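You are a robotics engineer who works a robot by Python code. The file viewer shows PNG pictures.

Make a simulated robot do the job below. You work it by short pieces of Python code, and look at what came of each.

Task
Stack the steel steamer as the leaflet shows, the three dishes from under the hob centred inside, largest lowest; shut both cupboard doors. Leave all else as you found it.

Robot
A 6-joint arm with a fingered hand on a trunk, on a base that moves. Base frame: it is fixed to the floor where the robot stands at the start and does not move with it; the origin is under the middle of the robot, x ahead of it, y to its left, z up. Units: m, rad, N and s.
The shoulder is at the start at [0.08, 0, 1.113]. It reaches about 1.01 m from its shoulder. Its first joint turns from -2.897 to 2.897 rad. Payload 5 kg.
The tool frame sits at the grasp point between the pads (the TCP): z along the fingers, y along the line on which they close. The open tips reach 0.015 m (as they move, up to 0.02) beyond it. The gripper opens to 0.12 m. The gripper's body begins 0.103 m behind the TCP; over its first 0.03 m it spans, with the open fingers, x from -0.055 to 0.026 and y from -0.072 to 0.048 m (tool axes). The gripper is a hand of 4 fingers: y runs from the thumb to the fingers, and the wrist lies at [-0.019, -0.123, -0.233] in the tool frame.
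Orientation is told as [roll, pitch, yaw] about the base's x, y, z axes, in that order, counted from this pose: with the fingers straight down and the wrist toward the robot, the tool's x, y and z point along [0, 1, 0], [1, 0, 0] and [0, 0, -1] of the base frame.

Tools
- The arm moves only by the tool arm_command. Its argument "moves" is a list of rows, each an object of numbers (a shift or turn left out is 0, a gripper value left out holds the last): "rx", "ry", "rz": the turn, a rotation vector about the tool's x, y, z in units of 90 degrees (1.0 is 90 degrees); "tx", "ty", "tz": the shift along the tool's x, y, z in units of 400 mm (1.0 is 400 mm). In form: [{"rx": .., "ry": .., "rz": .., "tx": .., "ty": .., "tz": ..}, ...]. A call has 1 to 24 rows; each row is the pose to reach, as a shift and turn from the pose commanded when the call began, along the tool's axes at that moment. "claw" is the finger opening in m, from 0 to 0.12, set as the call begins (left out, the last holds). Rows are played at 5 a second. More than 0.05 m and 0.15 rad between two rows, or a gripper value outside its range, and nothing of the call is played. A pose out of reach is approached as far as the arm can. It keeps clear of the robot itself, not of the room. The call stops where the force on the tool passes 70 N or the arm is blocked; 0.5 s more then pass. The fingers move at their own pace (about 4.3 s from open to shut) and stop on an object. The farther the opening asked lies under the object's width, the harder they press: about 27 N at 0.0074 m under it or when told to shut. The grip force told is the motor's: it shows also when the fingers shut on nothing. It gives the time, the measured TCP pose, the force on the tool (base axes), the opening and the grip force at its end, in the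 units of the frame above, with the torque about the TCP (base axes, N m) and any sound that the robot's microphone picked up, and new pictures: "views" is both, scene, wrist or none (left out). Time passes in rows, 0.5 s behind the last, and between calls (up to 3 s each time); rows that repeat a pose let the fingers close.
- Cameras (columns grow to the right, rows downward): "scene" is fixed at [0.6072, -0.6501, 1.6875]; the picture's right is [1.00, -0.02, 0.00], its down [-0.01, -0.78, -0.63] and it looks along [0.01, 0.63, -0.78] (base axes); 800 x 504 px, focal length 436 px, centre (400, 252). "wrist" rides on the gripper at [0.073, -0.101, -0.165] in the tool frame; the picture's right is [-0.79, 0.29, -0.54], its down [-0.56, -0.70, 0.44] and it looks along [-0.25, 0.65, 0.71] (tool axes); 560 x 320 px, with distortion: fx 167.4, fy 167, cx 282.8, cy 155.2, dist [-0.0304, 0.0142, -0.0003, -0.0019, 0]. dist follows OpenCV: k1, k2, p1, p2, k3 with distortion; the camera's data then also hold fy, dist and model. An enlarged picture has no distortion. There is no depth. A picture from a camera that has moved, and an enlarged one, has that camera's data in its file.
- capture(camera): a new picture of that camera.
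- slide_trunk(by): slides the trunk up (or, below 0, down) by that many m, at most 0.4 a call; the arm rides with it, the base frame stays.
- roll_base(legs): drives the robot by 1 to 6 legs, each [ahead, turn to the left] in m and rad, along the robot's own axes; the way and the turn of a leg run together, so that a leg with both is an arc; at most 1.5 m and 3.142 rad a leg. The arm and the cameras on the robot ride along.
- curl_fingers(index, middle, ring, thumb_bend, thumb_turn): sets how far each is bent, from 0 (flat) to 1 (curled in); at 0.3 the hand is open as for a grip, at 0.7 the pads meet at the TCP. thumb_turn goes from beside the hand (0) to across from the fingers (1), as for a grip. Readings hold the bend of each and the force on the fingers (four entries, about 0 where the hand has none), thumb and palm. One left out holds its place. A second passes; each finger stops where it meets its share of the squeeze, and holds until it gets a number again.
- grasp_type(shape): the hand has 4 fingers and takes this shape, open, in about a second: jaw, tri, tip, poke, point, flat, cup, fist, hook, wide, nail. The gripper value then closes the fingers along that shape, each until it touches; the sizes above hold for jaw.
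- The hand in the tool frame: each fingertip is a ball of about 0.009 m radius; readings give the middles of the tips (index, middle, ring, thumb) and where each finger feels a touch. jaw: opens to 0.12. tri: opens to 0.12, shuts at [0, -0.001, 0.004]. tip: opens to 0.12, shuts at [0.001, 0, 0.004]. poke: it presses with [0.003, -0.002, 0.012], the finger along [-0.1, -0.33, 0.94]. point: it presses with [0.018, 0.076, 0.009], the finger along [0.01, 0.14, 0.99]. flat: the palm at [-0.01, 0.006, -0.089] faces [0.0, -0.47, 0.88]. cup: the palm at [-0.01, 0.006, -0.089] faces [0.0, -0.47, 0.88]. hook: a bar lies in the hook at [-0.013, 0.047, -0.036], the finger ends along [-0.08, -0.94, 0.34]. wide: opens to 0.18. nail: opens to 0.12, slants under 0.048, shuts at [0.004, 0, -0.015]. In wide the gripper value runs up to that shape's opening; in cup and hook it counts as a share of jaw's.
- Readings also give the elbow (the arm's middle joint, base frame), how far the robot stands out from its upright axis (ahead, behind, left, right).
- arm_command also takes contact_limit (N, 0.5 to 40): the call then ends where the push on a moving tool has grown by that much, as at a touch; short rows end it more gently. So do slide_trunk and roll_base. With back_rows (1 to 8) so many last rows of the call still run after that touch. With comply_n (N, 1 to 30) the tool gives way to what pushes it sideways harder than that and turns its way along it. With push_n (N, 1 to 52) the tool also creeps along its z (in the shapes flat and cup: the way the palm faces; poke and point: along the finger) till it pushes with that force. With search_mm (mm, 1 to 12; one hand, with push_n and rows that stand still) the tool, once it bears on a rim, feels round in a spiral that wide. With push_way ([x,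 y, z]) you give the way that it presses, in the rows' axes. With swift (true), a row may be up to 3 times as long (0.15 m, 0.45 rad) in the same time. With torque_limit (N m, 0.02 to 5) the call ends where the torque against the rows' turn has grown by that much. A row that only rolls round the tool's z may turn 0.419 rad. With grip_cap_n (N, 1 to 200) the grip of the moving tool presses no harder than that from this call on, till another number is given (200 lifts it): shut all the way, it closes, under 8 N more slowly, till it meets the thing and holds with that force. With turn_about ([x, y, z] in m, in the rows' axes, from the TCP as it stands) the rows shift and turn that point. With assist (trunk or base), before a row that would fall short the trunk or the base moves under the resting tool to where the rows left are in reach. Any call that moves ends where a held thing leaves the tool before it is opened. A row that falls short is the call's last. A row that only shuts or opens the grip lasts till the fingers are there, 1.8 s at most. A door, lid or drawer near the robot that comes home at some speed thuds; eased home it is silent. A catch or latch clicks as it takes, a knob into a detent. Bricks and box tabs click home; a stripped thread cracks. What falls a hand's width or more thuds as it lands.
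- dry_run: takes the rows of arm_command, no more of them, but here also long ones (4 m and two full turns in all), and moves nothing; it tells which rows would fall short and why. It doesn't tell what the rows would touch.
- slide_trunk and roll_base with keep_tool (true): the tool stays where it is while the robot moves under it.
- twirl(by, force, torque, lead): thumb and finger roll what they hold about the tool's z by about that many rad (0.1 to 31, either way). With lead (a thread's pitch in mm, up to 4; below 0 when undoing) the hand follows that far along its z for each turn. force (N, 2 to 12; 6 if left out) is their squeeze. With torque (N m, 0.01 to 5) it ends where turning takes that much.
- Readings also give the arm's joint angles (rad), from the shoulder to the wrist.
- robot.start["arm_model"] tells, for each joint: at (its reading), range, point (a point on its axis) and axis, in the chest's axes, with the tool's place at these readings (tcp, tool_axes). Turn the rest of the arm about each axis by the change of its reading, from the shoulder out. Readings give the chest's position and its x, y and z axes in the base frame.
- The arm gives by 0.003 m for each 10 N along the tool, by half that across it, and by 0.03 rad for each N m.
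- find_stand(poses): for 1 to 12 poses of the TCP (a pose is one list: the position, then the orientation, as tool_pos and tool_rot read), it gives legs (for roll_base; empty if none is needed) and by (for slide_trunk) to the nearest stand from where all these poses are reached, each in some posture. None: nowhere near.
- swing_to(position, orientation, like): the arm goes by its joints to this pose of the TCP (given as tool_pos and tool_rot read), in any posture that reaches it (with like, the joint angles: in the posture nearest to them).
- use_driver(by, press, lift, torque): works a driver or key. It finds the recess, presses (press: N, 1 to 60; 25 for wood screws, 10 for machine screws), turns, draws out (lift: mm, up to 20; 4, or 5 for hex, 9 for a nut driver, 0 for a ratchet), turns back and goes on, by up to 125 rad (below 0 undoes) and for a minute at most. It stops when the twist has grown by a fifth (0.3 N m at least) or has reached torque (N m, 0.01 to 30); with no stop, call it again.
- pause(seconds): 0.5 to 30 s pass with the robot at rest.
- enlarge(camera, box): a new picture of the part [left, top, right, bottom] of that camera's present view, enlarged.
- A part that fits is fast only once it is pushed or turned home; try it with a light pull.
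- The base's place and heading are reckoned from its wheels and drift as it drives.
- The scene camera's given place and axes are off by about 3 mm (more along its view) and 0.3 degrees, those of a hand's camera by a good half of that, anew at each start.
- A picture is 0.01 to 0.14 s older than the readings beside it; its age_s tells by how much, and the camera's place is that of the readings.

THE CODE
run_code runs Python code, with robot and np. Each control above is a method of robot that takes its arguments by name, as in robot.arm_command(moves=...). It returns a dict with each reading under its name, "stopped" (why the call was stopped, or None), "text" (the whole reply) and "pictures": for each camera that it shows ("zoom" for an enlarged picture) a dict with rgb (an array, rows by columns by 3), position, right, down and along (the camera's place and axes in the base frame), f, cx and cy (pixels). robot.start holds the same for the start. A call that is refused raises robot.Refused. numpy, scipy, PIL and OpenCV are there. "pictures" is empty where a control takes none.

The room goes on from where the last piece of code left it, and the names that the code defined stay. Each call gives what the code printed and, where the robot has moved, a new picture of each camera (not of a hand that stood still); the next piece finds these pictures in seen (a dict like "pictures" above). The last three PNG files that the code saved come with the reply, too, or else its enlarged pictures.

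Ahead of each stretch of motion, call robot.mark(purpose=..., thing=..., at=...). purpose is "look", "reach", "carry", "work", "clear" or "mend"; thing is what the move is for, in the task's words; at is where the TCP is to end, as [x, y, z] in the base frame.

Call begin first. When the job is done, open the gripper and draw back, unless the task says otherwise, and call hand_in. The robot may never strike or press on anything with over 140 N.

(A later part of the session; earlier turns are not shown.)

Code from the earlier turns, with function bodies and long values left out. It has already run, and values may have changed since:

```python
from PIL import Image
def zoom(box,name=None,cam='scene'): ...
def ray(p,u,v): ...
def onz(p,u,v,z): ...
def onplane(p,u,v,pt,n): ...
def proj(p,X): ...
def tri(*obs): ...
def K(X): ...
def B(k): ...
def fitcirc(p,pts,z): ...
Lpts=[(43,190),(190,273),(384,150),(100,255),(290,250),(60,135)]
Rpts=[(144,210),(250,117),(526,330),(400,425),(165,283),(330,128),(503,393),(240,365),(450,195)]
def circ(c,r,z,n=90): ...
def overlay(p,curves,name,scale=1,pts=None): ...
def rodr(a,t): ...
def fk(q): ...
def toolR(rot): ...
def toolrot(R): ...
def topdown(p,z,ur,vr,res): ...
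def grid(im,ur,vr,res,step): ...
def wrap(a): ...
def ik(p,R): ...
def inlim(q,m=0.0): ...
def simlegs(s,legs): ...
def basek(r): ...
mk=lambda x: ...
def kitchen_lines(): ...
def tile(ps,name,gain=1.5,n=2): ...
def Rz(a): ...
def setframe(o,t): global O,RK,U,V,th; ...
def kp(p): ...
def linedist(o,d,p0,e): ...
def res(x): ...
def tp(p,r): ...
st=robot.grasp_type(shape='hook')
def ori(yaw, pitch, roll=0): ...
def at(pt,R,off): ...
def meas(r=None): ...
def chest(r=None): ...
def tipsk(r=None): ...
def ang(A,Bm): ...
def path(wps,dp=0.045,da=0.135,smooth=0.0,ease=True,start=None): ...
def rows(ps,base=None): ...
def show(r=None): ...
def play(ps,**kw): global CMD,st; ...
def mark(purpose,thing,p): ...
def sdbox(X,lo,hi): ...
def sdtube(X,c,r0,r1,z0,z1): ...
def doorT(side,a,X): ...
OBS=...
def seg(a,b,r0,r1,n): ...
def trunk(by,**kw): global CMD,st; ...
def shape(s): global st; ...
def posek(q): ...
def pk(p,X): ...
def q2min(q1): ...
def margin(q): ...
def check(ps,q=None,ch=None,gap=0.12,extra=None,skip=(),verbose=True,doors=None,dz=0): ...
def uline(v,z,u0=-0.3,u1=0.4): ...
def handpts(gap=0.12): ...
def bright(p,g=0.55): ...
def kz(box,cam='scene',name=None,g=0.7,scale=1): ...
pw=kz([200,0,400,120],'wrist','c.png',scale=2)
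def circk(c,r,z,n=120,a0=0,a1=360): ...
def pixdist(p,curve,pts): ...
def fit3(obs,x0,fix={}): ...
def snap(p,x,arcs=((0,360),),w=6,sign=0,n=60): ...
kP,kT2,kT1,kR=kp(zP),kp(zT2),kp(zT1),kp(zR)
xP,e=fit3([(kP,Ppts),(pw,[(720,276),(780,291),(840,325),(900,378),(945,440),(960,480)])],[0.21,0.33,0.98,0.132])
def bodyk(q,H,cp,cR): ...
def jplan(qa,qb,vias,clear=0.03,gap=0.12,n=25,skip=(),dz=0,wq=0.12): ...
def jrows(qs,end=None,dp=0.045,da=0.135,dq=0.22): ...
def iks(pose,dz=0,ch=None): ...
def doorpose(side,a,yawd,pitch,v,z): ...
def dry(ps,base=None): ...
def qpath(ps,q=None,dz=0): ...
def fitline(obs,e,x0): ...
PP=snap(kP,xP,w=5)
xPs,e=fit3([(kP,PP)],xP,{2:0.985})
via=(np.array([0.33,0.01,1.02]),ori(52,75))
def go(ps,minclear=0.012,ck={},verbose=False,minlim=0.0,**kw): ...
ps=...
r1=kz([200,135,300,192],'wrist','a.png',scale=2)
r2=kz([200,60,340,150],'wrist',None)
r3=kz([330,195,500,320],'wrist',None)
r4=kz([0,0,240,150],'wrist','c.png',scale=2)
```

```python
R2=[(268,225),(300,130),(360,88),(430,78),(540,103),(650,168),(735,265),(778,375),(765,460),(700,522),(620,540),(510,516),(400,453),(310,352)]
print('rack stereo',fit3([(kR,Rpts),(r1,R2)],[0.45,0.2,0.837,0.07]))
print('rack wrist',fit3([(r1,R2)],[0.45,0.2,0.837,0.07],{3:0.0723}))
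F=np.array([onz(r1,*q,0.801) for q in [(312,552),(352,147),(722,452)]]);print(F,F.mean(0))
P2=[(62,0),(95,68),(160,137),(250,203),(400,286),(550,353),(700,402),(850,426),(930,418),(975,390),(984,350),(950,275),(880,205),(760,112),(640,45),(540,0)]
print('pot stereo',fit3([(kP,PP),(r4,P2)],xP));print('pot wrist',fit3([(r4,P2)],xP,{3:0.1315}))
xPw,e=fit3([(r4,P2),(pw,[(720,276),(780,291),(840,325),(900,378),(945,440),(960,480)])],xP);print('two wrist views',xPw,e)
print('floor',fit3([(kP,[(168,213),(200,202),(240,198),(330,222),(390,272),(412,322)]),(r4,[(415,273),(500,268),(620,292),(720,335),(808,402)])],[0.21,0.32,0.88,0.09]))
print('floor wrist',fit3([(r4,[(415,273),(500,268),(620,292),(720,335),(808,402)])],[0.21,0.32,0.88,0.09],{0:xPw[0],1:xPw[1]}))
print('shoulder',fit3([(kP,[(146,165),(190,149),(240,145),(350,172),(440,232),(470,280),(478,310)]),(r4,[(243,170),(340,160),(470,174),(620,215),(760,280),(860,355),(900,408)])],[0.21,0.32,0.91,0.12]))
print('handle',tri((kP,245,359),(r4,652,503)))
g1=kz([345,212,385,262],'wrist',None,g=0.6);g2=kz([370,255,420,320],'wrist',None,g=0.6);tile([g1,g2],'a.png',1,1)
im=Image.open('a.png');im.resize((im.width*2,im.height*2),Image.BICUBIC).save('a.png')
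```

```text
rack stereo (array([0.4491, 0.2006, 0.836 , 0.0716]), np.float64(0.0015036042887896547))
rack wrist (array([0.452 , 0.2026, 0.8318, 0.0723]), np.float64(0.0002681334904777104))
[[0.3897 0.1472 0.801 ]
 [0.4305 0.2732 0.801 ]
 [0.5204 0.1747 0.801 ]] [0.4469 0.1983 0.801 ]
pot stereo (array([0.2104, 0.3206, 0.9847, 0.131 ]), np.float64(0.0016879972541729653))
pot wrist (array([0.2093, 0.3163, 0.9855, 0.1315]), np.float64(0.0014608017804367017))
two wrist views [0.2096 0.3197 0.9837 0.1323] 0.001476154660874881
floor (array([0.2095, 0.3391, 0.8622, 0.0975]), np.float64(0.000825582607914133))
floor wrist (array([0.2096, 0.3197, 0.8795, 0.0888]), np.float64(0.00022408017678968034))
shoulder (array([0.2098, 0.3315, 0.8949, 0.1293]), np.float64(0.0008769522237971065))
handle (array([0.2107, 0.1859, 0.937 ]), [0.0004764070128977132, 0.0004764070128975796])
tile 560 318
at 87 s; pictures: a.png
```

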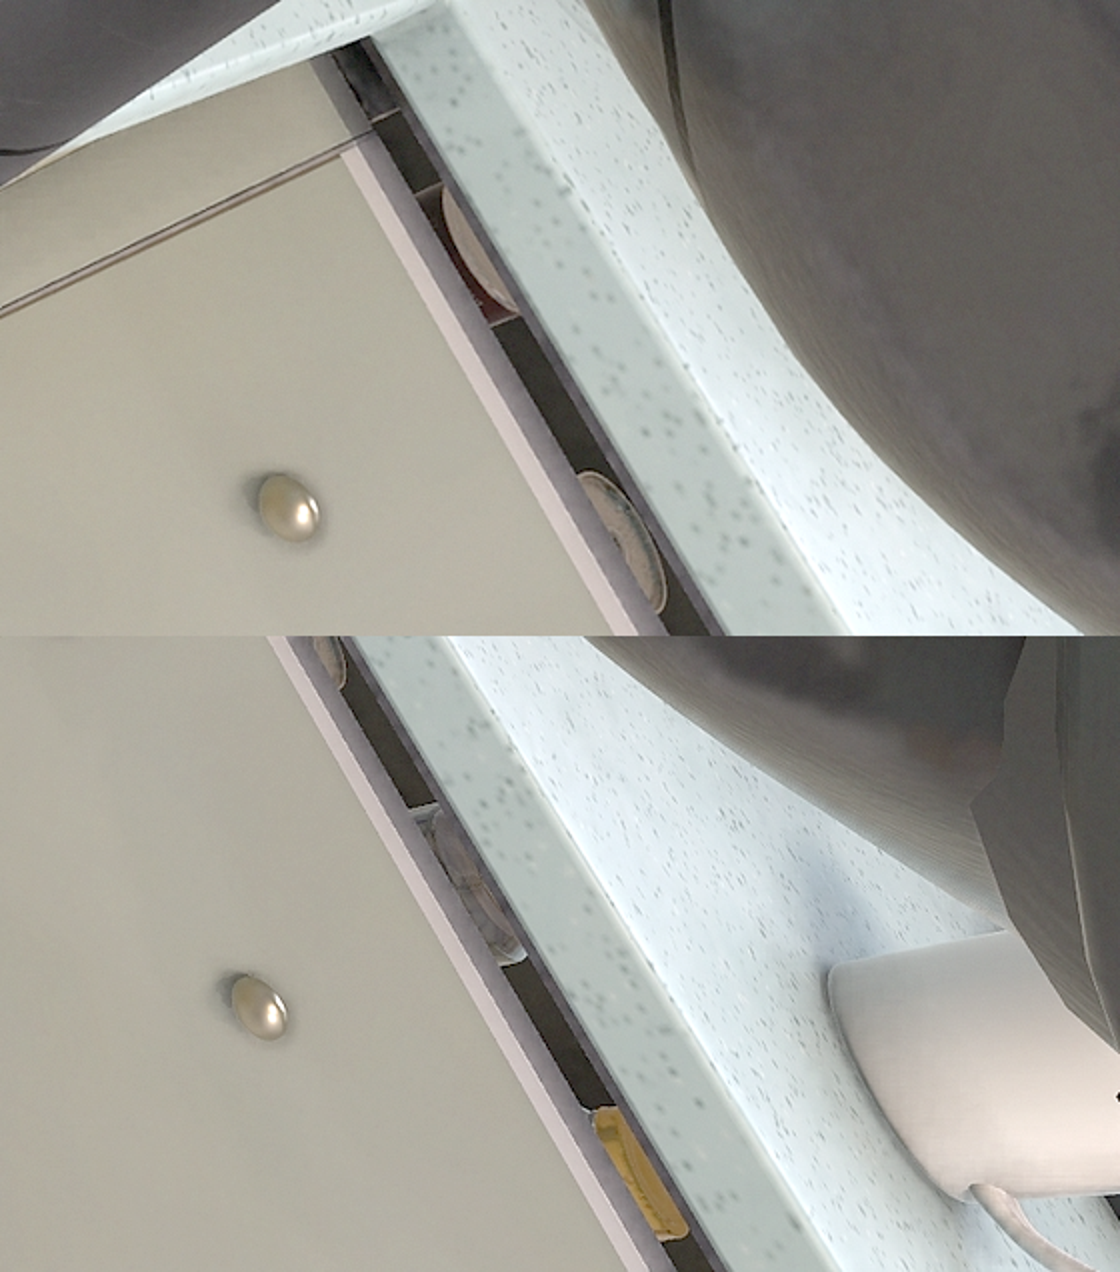

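```python
POT=np.array([0.2095,0.318]);OBS['pot']=lambda X:sdtube(X,POT,0.127,0.133,0.81,0.985)
shape('wide');trunk(-0.06);CMD=meas()
RC=np.array([0.4475,0.199,0.835]);Rr=ori(70,90)
pg=at(RC+[0,0,0.045],Rr,[-0.008,0,0])
go(path([at(RC+[-0.03,-0.05,0.085],ori(66,87),[-0.008,0,0]),pg],smooth=1),ck=dict(gap=0.168),claw=0.168)
print(st['fingertips']);print(tipsk())
r1=kz([180,90,380,300],'wrist',None,scale=2);overlay(r1,[circk(RC,0.0723,RC[2])],'a.png',1,tipsk())
r2=kz([640,250,800,380],'scene',None);overlay(r2,[circk(RC,0.0723,RC[2])],'b.png',1,tipsk())
```

```text
t 87.7 stop: None | p [0.3282 0.0156 1.0215] err mm [0.  0.  0.1] deg [ 0.17 -0.06  0.07] F [ 0.1  0.1 -0.1] T [-0.01  0.02 -0.02] gap 0.1783 grip 0.0 ff [0.1, 0.1, 0.0, 0.0, 0.0, 0.1] q [0.52, 0.48, 0.0, 2.112, -0.093, -1.688, 0.058] chest z 1.2882
[[0.0081, 0.0974, -0.018], [-0.0138, 0.0973, -0.0169], [-0.036, 0.0979, -0.0212], [-0.0003, -0.1, -0.0177]]
t 89.0 stop: None | p [0.3275 0.0159 0.961 ] err mm [-0.7  0.2  0.4] deg [ 0.17 -0.06  0.07] F [-0.  -0.3  0.1] T [-0.02 -0.01 -0.02] gap 0.1795 grip 0.1 ff [0.0, 0.1, 0.1, 0.1, 0.0, 0.1] q [0.52, 0.482, 0.0, 2.112, -0.091, -1.689, 0.058] chest z 1.2274
rows 7 clear 0.070 lim 0.34 step 0.26 every row is in reach
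t 90.9 stop: None | p [0.44   0.2008 0.8783] err mm [-0.  -1.  -1.7] deg [-0.4   0.08  0.19] F [ 0.1 -0.2 -0.6] T [-0.    0.02 -0.02] gap 0.1696 grip 0.1 ff [0.1, 0.0, 0.0, 0.0, 0.0, 0.0] q [0.579, 1.073, 0.0, 0.744, 0.169, -1.196, -0.279] chest z 1.2273
   > joints allow a turn about the tool's z of: [1.047, -0.349]
[[0.0079, 0.0911, -0.0142], [-0.0142, 0.0928, -0.0122], [-0.0359, 0.0935, -0.0172], [-0.0001, -0.0937, -0.0149]]
[[0.4634 0.2893 0.8919]
 [0.4848 0.2834 0.8899]
 [0.5055 0.2767 0.8949]
 [0.4083 0.1127 0.8939]]
at 91 s; pictures: scene, wrist, a.png, b.png
```

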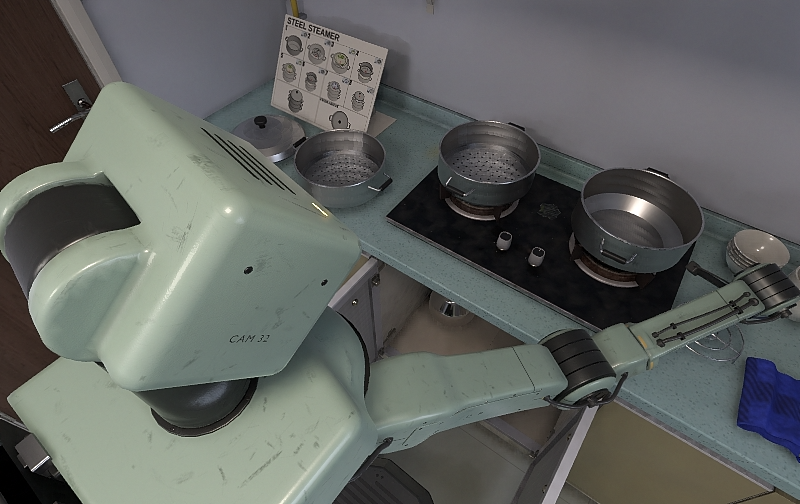

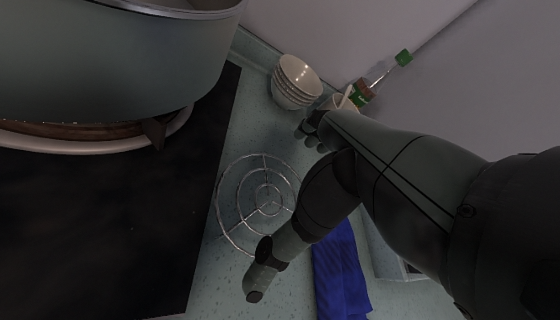

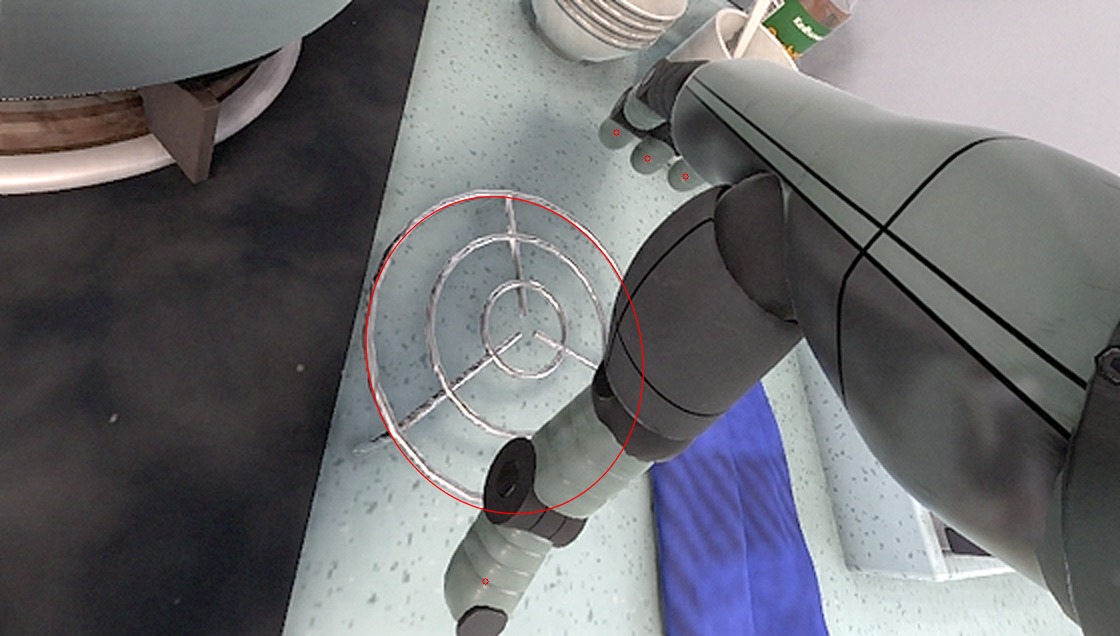

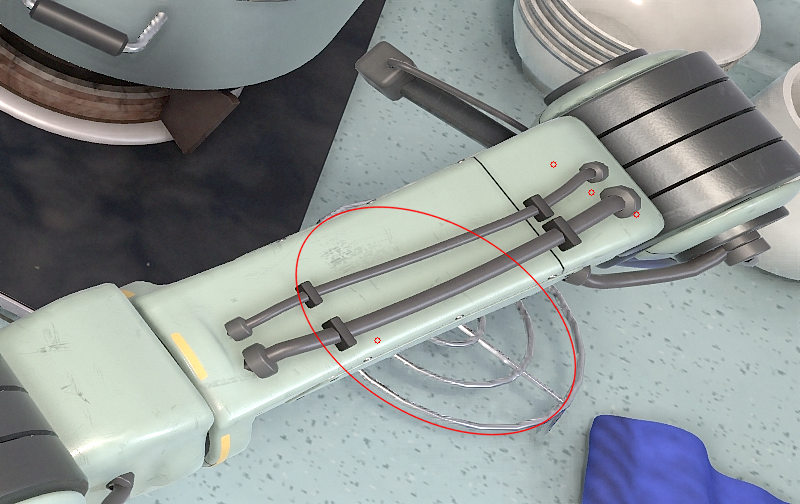

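```python
CMD=meas();RC=np.array([0.4475,0.2015,0.835])
g=at([RC[0],RC[1],0.822],Rr,[-0.007,0,0])
go(path([g],dp=0.025),ck=dict(gap=0.168),minclear=0.005)
play([CMD]*5,claw=0.13,grip_cap_n=8);print(tipsk(),st['fingertips'])
r1=kz([180,90,380,300],'wrist',None,scale=2);overlay(r1,[circk(RC,0.0723,RC[2])],'a.png',1,tipsk())
```

```text
rows 4 clear 0.012 lim 0.53 step 0.06 every row is in reach
t 92.2 stop: None | p [0.4408 0.204  0.8228] err mm [-0.1  0.1  0.8] deg [ 0.36 -0.19  0.19] F [0.4 0.9 1.6] T [-0.05  0.03 -0.03] gap 0.1695 grip 0.1 ff [0.0, 0.0, 0.0, 0.1, 0.7, 0.0] q [0.578, 1.066, 0.0, 0.59, 0.187, -1.028, -0.309] chest z 1.2274
   > touch: [-, -, -, [0.0007, -0.0747, -0.0167]]
   > joints allow a turn about the tool's z of: [0.873, -0.175]
t 94.2 stop: None | p [0.4409 0.2043 0.8242] err mm [-0.   0.4  2.2] deg [-0.    0.    0.19] F [-1.3 -1.3  3.7] T [-0.24  0.06  0.03] gap 0.156 grip 4.5 ff [2.5, 0.1, 0.0, 0.0, 5.0, 0.0] q [0.578, 1.073, 0.0, 0.581, 0.185, -1.031, -0.309] chest z 1.2274
   > mean force: [-0.43, -0.34, 2.21]
   > touch: [[0.0061, 0.0686, -0.0162], -, -, [0.0001, -0.0746, -0.0149]]
   > joints allow a turn about the tool's z of: [0.873, -0.175]
[[0.4596 0.2806 0.8266]
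 [0.4799 0.2721 0.8254]
 [0.4997 0.2616 0.8261]
 [0.4096 0.1167 0.8374]] [[0.0082, 0.0781, -0.0024], [-0.0137, 0.077, -0.0012], [-0.0359, 0.0738, -0.0019], [-0.0002, -0.093, -0.0132]]
at 94 s; pictures: scene, wrist, a.png
```

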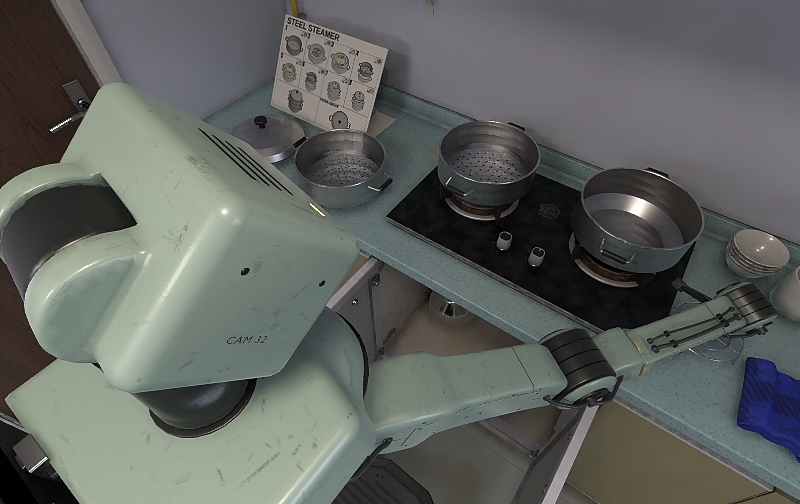

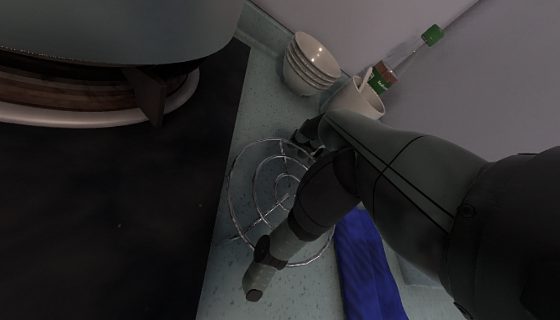

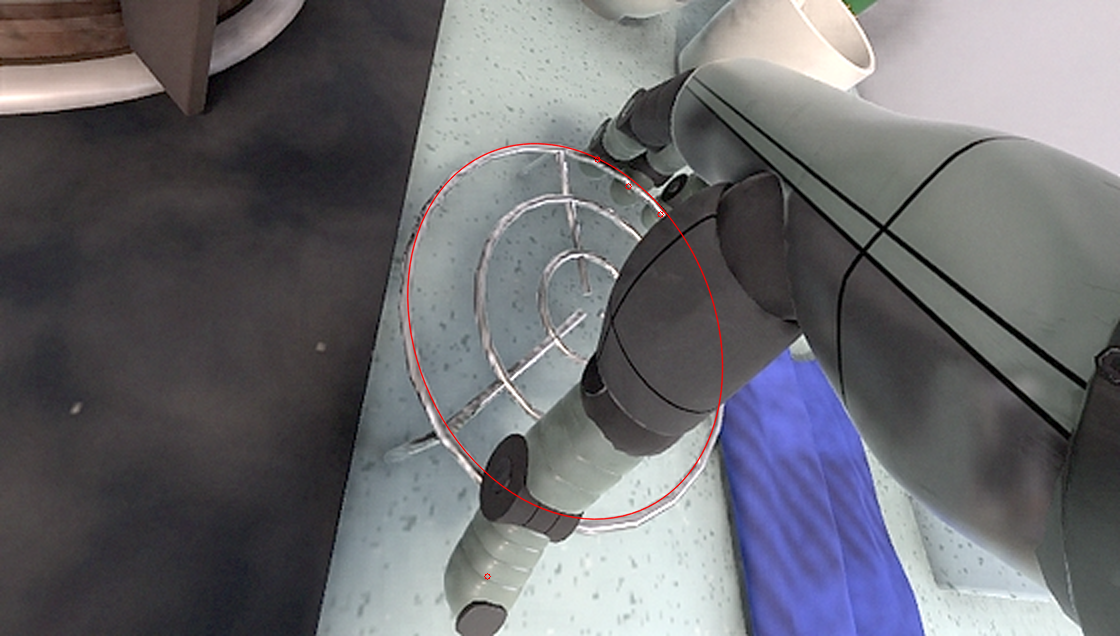

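```python
def kt(p,r=None):
    P,R=meas(r);q=dict(p);q['position']=(p['position']-P)@R
    for k in('right','down','along'): q[k]=p[k]@R
    return q
t1=kt(r1)
print([onplane(t1,502,472,[x,0,0],np.array([1.,0,0])) for x in (0.010,0.012,0.014)])
print([onplane(t1,482,617,[x,0,0],np.array([1.,0,0])) for x in (0.0,)])
print(fit3([(r1,[(404,262),(430,185),(490,148),(560,152),(640,195),(412,360),(445,435),(620,528),(680,497),(712,450)])],[*RC,0.072],{3:0.0723}))
st=robot.pause(seconds=0.5);show();print(st['fingertips'])
```

```text
[array([ 0.01  , -0.0714, -0.023 ]), array([ 0.012 , -0.0724, -0.0275]), array([ 0.014 , -0.0734, -0.032 ])]
[array([ 0.    , -0.1012, -0.0182])]
(array([0.4452, 0.1982, 0.8381, 0.0723]), np.float64(0.00170805829821665))
t 94.7 stop: None | p [0.4408 0.2044 0.8242] err mm [-0.1  0.5  2.2] deg [-0.    0.    0.19] F [-0.6 -0.4  3.9] T [-0.26  0.14  0.05] gap 0.1559 grip 4.8 ff [2.8, 0.1, 0.0, 0.0, 4.9, 0.0] q [0.578, 1.073, 0.0, 0.581, 0.185, -1.031, -0.311] chest z 1.2274
   > mean force: [-0.88, -0.83, 3.34]
   > touch: [[0.0061, 0.069, -0.0149], -, -, [-0.0005, -0.0764, -0.0148]]
[[0.0082, 0.0781, -0.0024], [-0.0137, 0.077, -0.0012], [-0.0359, 0.0738, -0.0019], [-0.0002, -0.093, -0.0132]]
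at 95 s; pictures: scene, wrist
```

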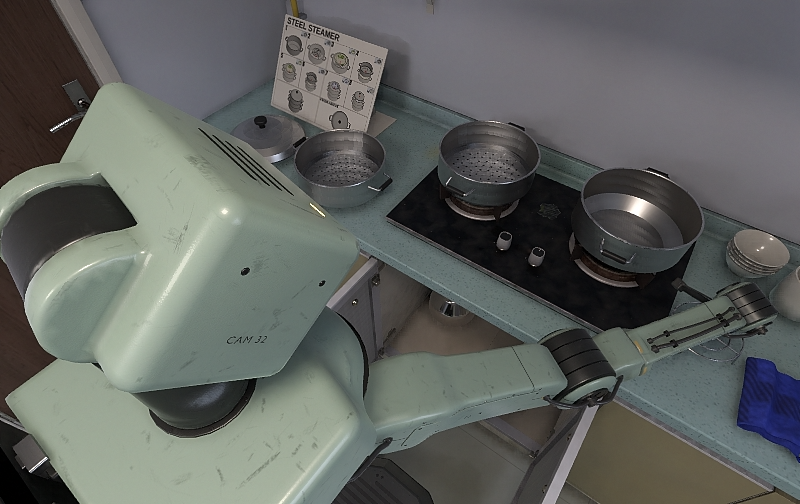

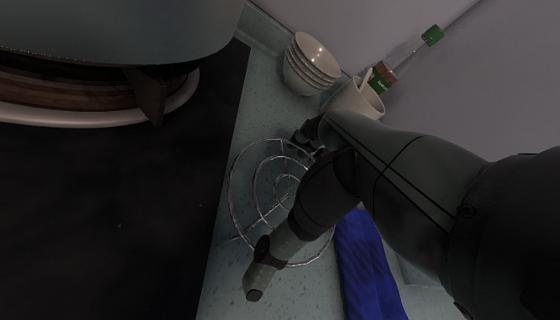

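```python
print(st['bend'])
mark('reach','steamer rack',CMD[0]-CMD[1][:,1]*0.015+[0,0,-0.007])
g=(CMD[0]-CMD[1][:,1]*0.015+[0,0,-0.007],CMD[1])
play([CMD]*3+path([g],dp=0.006),claw=0.18);print(st['bend'],st['fingertips'])
st=robot.curl_fingers(thumb_bend=0.42);show();print(st['bend'],st['fingertips']);print(tipsk())
r1=kz([180,90,380,300],'wrist',None,scale=2);overlay(r1,[circk(RC,0.0723,RC[2])],'a.png',1,tipsk())
```

```text
[0.27, 0.27, 0.28, 0.0, 1.0]
t 97.6 stop: None | p [0.4365 0.1908 0.8145] err mm [ 0.7  1.  -0.5] deg [ 0.5  -0.12  0.19] F [ 0.2 -0.1  0.6] T [0.01 0.02 0.01] gap 0.18 grip 0.1 ff [0.1, 0.1, 0.1, 0.0, 0.0, 0.0] q [0.585, 0.983, 0.0, 0.74, 0.185, -1.093, -0.304] chest z 1.2273
   > joints allow a turn about the tool's z of: [1.047, -0.349]
[0.14, 0.16, 0.12, 0.0, 1.0] [[0.0081, 0.098, -0.0192], [-0.0138, 0.0985, -0.0177], [-0.0362, 0.1008, -0.0227], [0.0003, -0.0992, -0.0185]]
t 98.8 stop: None | p [0.4363 0.1908 0.8149] err mm [ 0.6  1.  -0.1] deg [ 0.4  -0.08  0.19] F [0.5 0.2 0.6] T [-0.   -0.03 -0.01] gap 0.1687 grip 0.3 ff [0.2, 0.1, 0.0, 0.1, 0.3, 0.0] q [0.585, 0.983, 0.0, 0.738, 0.185, -1.093, -0.304] chest z 1.2273
   > mean force: [-0.1, 0.16, 0.08]
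[0.14, 0.16, 0.12, 0.2, 1.0] [[0.0081, 0.098, -0.0192], [-0.0138, 0.0985, -0.0177], [-0.0362, 0.1008, -0.0227], [-0.0112, -0.0844, -0.0056]]
[[0.4619 0.2856 0.8348]
 [0.4827 0.2787 0.8333]
 [0.5045 0.2732 0.8383]
 [0.4183 0.1076 0.8199]]
at 99 s; pictures: scene, wrist, a.png
```

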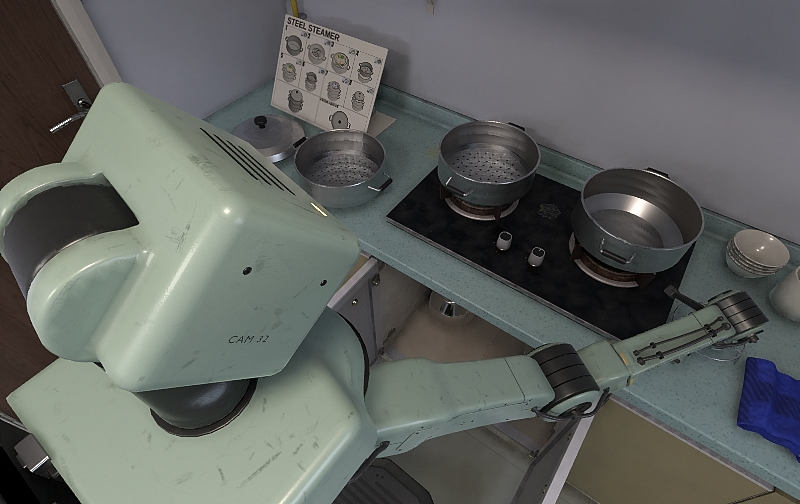

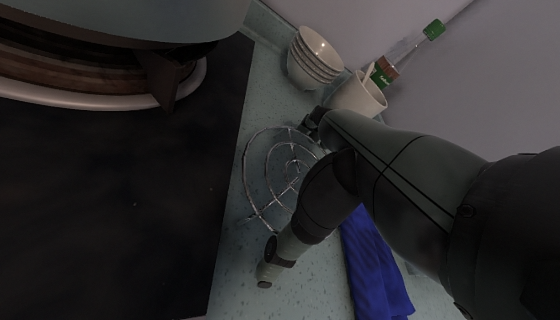

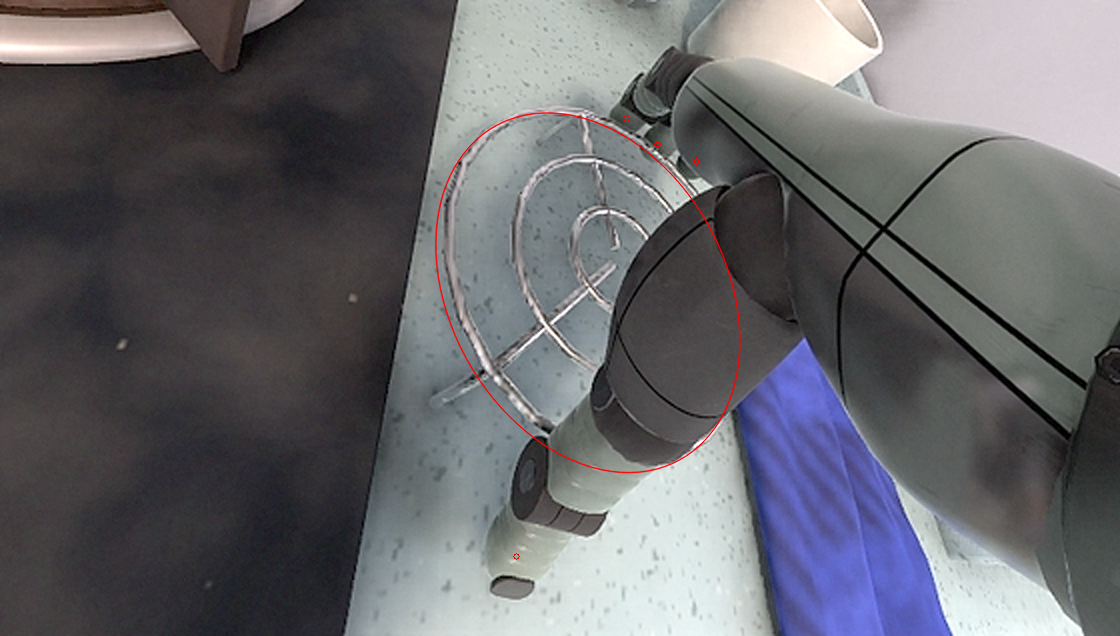

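```python
st=robot.pause(seconds=0.6);show();print(st['bend'],st['fingertips']);print(tipsk())
r1=kz([220,100,360,300],'wrist',None,scale=2);overlay(r1,[circk(RC,0.0723,RC[2])],'a.png',1,tipsk())
r2=kz([280,105,350,160],'wrist','b.png',scale=2)
```

```text
t 99.5 stop: None | p [0.4364 0.1909 0.8147] err mm [ 0.6  1.1 -0.3] deg [ 0.4  -0.08  0.19] F [0.7 0.1 0.2] T [-0.   -0.01  0.02] gap 0.166 grip 0.2 ff [0.3, 0.0, 0.0, 0.0, 0.0, 0.0] q [0.585, 0.983, 0.0, 0.738, 0.185, -1.093, -0.304] chest z 1.2273
   > mean force: [-0.07, -0.01, -0.11]
[0.14, 0.16, 0.12, 0.29, 1.0] [[0.0085, 0.1, -0.0207], [-0.0138, 0.0985, -0.0177], [-0.0362, 0.1008, -0.0227], [-0.017, -0.0804, -0.0042]]
[[0.4623 0.2877 0.8361]
 [0.4828 0.2788 0.8331]
 [0.5046 0.2733 0.8381]
 [0.4252 0.1095 0.8183]]
at 99 s; pictures: scene, wrist, a.png, b.png
```

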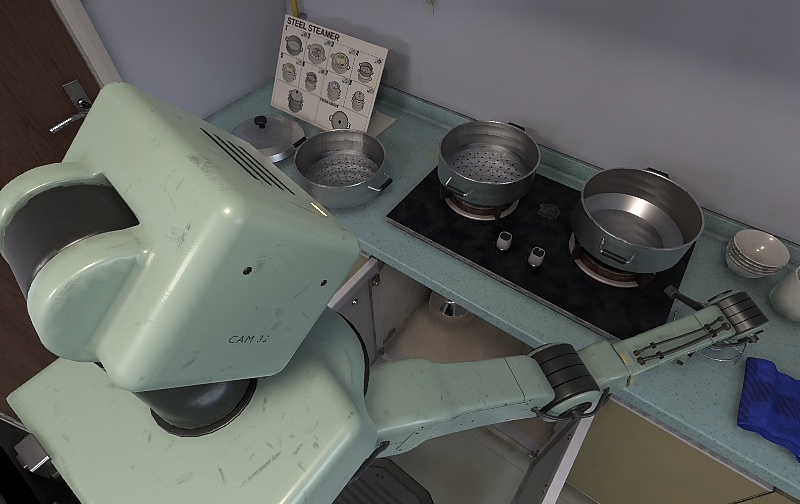

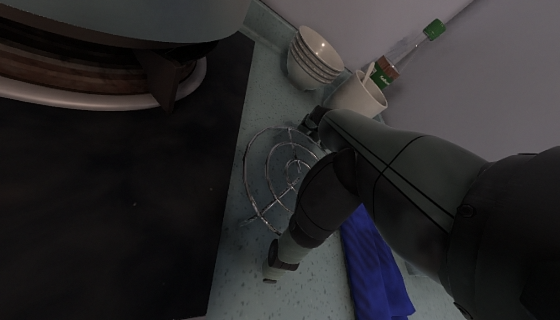

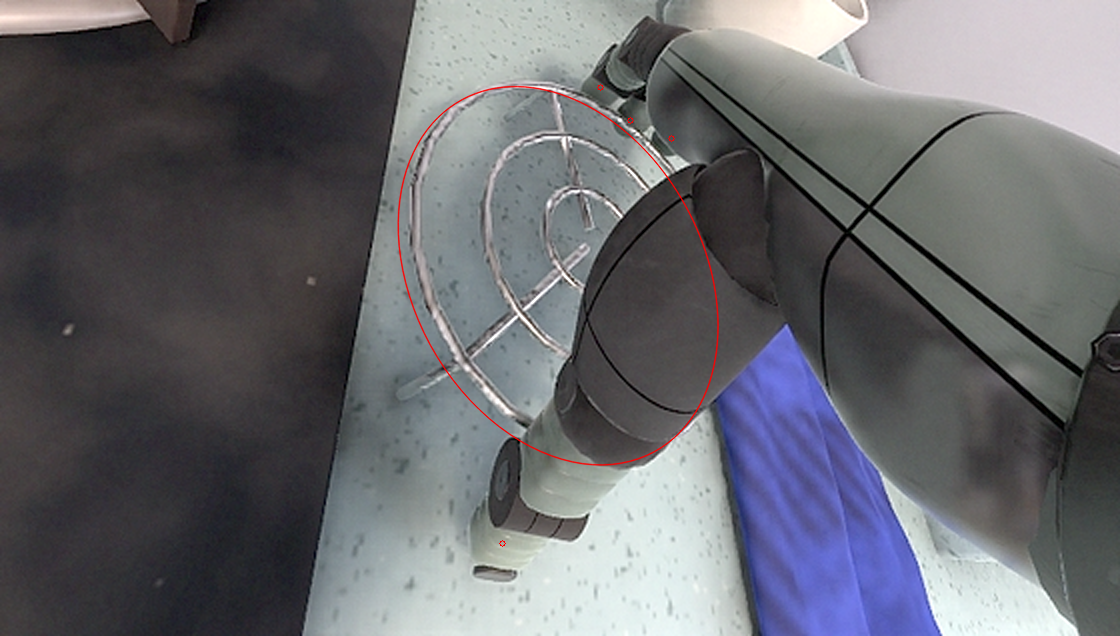

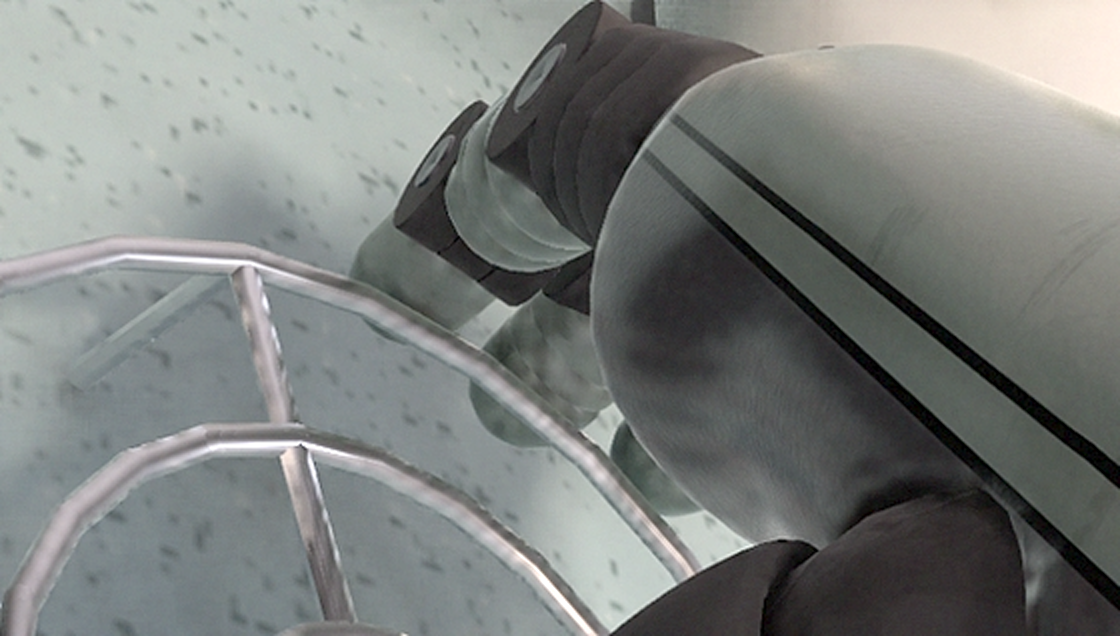

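```python
st=robot.curl_fingers(index=0.27,middle=0.27,ring=0.27,thumb_bend=0.42);show();print(st['bend'],st['fingertips']);print(tipsk())
r1=kz([220,100,360,300],'wrist',None,scale=2);overlay(r1,[circk(RC,0.0723,RC[2])],'a.png',1,tipsk())
```

```text
t 100.7 stop: None | p [0.4365 0.1908 0.815 ] err mm [0.7 1.  0. ] deg [ 0.5  -0.12  0.19] F [-0.1  0.2 -0.6] T [-0.02  0.01  0.02] gap 0.1644 grip 0.0 ff [0.2, 0.1, 0.0, 0.1, 0.1, 0.0] q [0.586, 0.983, 0.0, 0.74, 0.185, -1.093, -0.304] chest z 1.2273
   > mean force: [0.09, 0.1, 0.51]
[0.14, 0.17, 0.14, 0.28, 1.0] [[0.012, 0.0978, -0.017], [-0.0144, 0.098, -0.0119], [-0.0382, 0.0971, -0.0155], [-0.0207, -0.0766, -0.0037]]
[[0.4583 0.2867 0.8329]
 [0.4832 0.278  0.8278]
 [0.5053 0.2691 0.8313]
 [0.43   0.1117 0.818 ]]
at 101 s; pictures: scene, wrist, a.png
```

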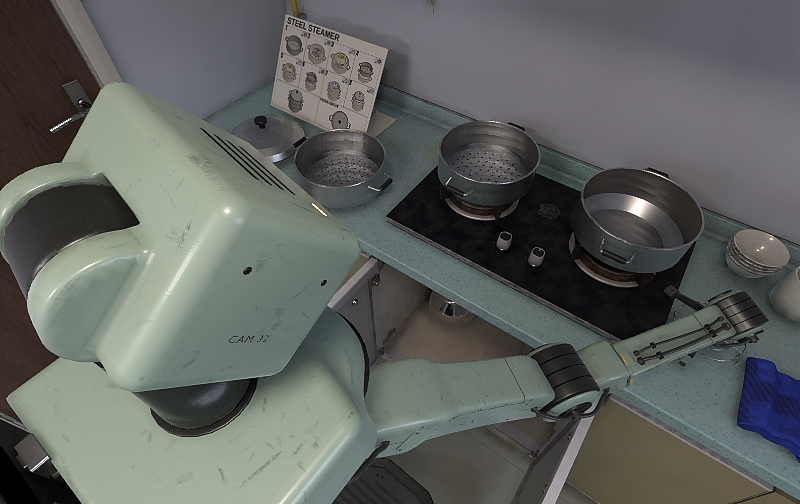

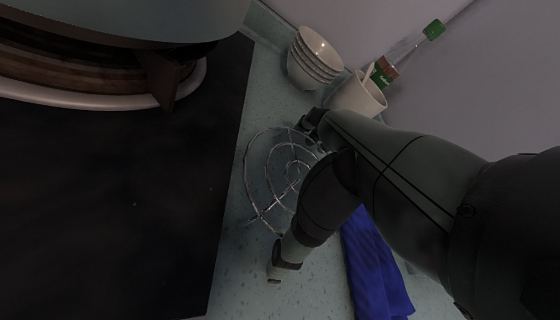

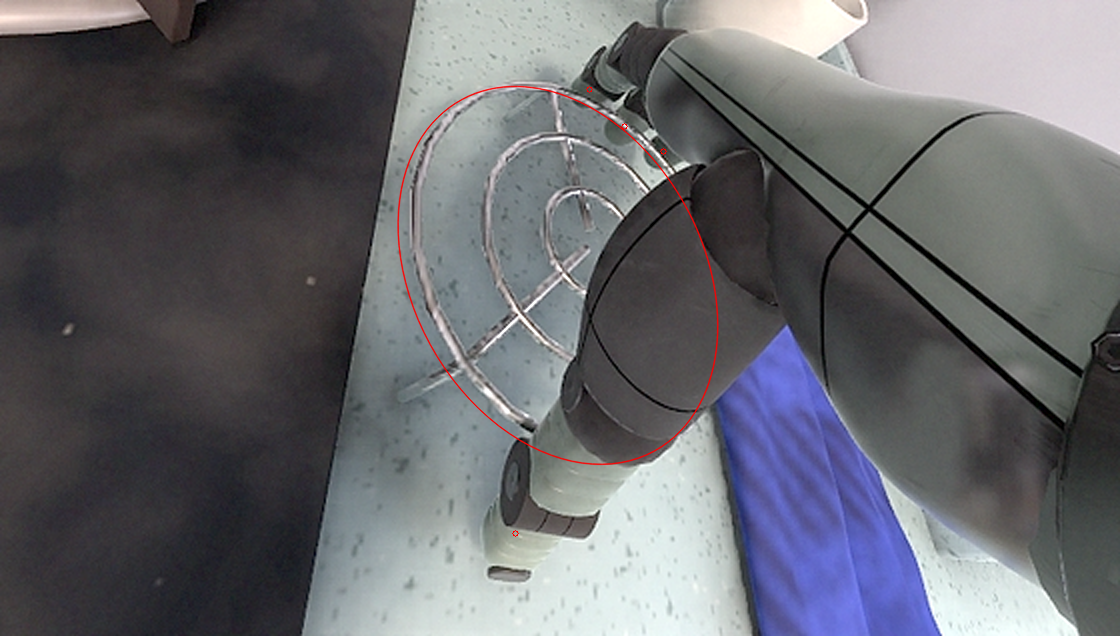

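```python
st=robot.pause(seconds=1.0);show();print(st['bend'],st['fingertips']);print(tipsk())
r1=kz([220,100,360,300],'wrist',None,scale=2);overlay(r1,[circk(RC,0.0723,RC[2])],'a.png',1,tipsk())
```

```text
t 101.7 stop: None | p [0.4363 0.1904 0.8154] err mm [0.5 0.6 0.4] deg [ 0.5  -0.12  0.19] F [0.1 0.1 0.6] T [ 0.05 -0.06  0.  ] gap 0.1628 grip 0.5 ff [0.0, 0.3, 1.2, 0.0, 1.1, 0.1] q [0.585, 0.983, 0.0, 0.74, 0.185, -1.093, -0.304] chest z 1.2274
   > mean force: [0.28, -0.08, 0.45]
   > touch: [-, [-0.0153, 0.0874, -0.0187], [-0.0348, 0.082, -0.0227], [-0.0158, -0.0579, -0.0244]]
[0.15, 0.19, 0.18, 0.14, 1.0] [[0.0111, 0.0975, -0.0148], [-0.0143, 0.0936, -0.0069], [-0.0372, 0.0911, -0.0104], [-0.0218, -0.0778, -0.0043]]
[[0.4589 0.2858 0.8311]
 [0.4814 0.2736 0.8231]
 [0.5021 0.2634 0.8266]
 [0.4304 0.1098 0.819 ]]
at 102 s; pictures: scene, wrist, a.png
```

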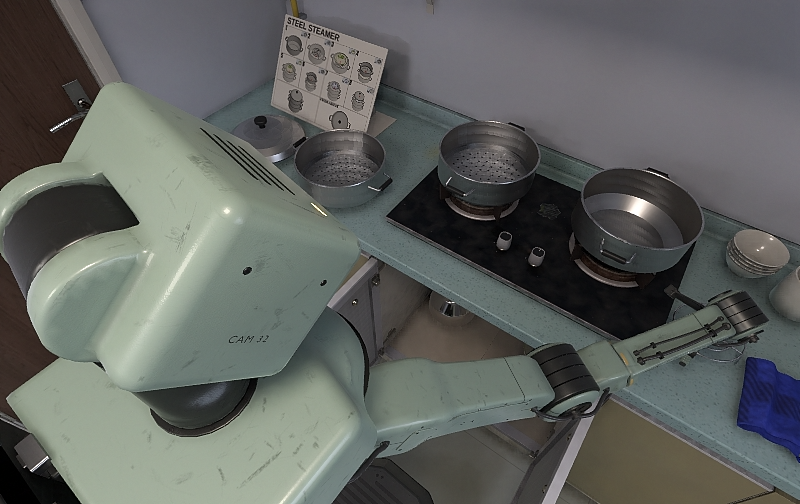

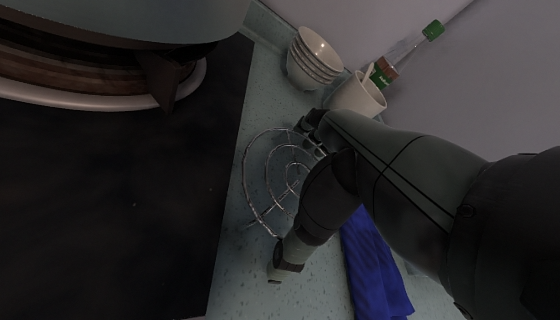

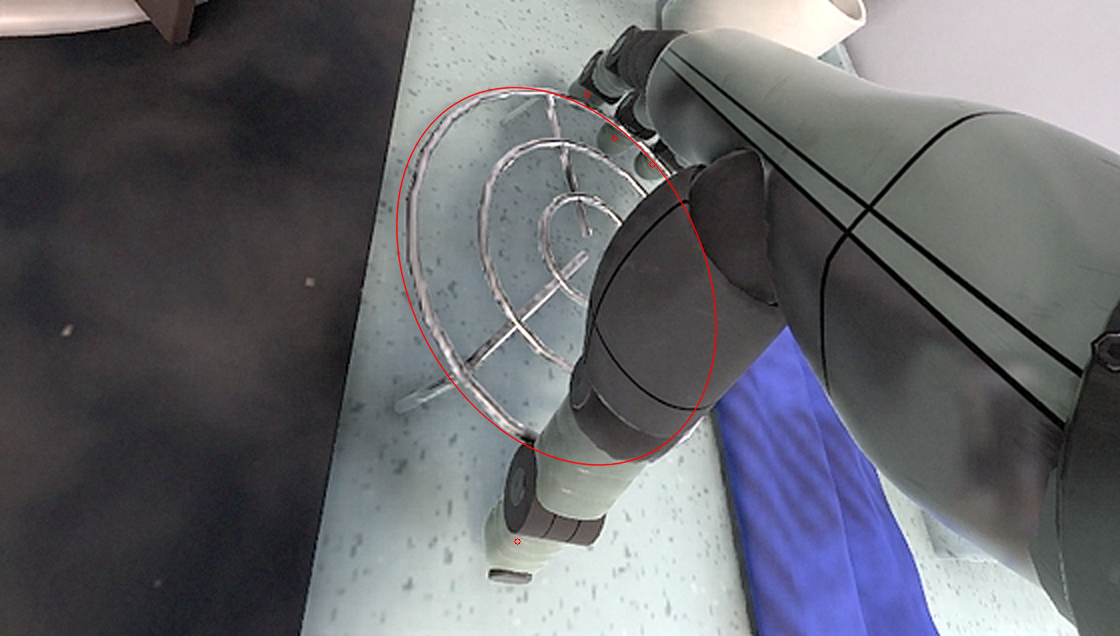

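```python
play([CMD]*5,grip_cap_n=14);print(st['bend'],st['fingertips'])
```

```text
t 102.9 stop: None | p [0.4376 0.1905 0.8157] err mm [1.8 0.7 0.7] deg [ 0.72 -0.38  0.19] F [0.4 1.4 2.6] T [ 0.15 -0.11  0.01] gap 0.1634 grip 3.4 ff [0.1, 3.7, 0.4, 0.1, 2.2, 0.1] q [0.586, 0.979, 0.0, 0.747, 0.185, -1.093, -0.304] chest z 1.2274
   > mean force: [0.67, 0.45, 2.14]
   > touch: [-, [-0.0141, 0.0856, -0.0216], [-0.0351, 0.0806, -0.022], [-0.0135, -0.0586, -0.0244]]
   > joints allow a turn about the tool's z of: [1.047, -0.349]
[0.15, 0.19, 0.18, 0.22, 1.0] [[0.0111, 0.0975, -0.0148], [-0.0142, 0.0923, -0.0033], [-0.0367, 0.0907, -0.0091], [-0.0206, -0.0783, -0.0041]]
at 103 s; pictures: scene, wrist
```

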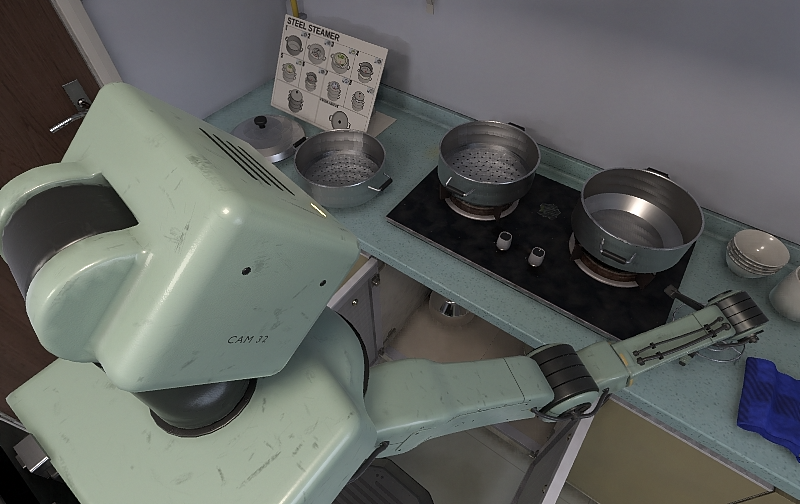

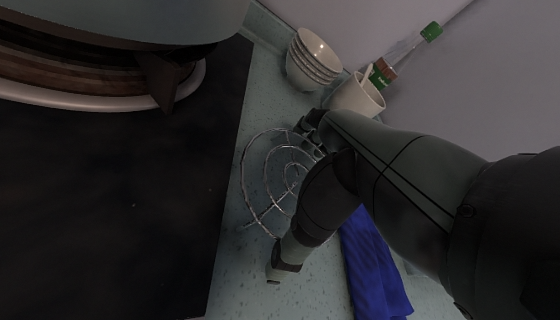

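```python
mark('carry','steamer rack',[POT[0],POT[1],0.895])
play(path([(CMD[0]+[0,0,0.015],CMD[1])],dp=0.005));print(st['bend'],st['fingertips'])
r1=kz([220,100,360,300],'wrist',None,scale=2);overlay(r1,[circk(RC+[0.004,0,0],0.0723,RC[2]+0.015)],'a.png',1,tipsk())
r2=kz([660,280,790,380],'scene','b.png')
```

```text
t 104.2 stop: stopped in row 5: the held thing left the tool; the commanded pose is now the measured one | p [0.4369 0.1898 0.8302] err mm [ 1.1 -0.   0.2] deg [ 0.36 -0.19  0.25] F [-0.3 -0.4 -0.6] T [-0.06 -0.02 -0.02] gap 0.1619 grip 0.6 ff [0.0, 0.8, 0.1, 0.0, 0.6, 0.0] q [0.586, 0.988, 0.0, 0.773, 0.182, -1.133, -0.295] chest z 1.2273
   > touch: [-, [-0.0141, 0.081, -0.012], -, [-0.0202, -0.0652, -0.0081]]
   > joints allow a turn about the tool's z of: [1.047, -0.349]
   > stopped in row 5: the held thing left the tool; the commanded pose is now the measured one
[0.15, 0.22, 0.18, 0.25, 1.0] [[0.0111, 0.0975, -0.0148], [-0.0132, 0.0871, -0.0006], [-0.0363, 0.0896, -0.0091], [-0.0247, -0.0754, -0.0031]]
at 104 s; pictures: scene, wrist, a.png, b.png
```

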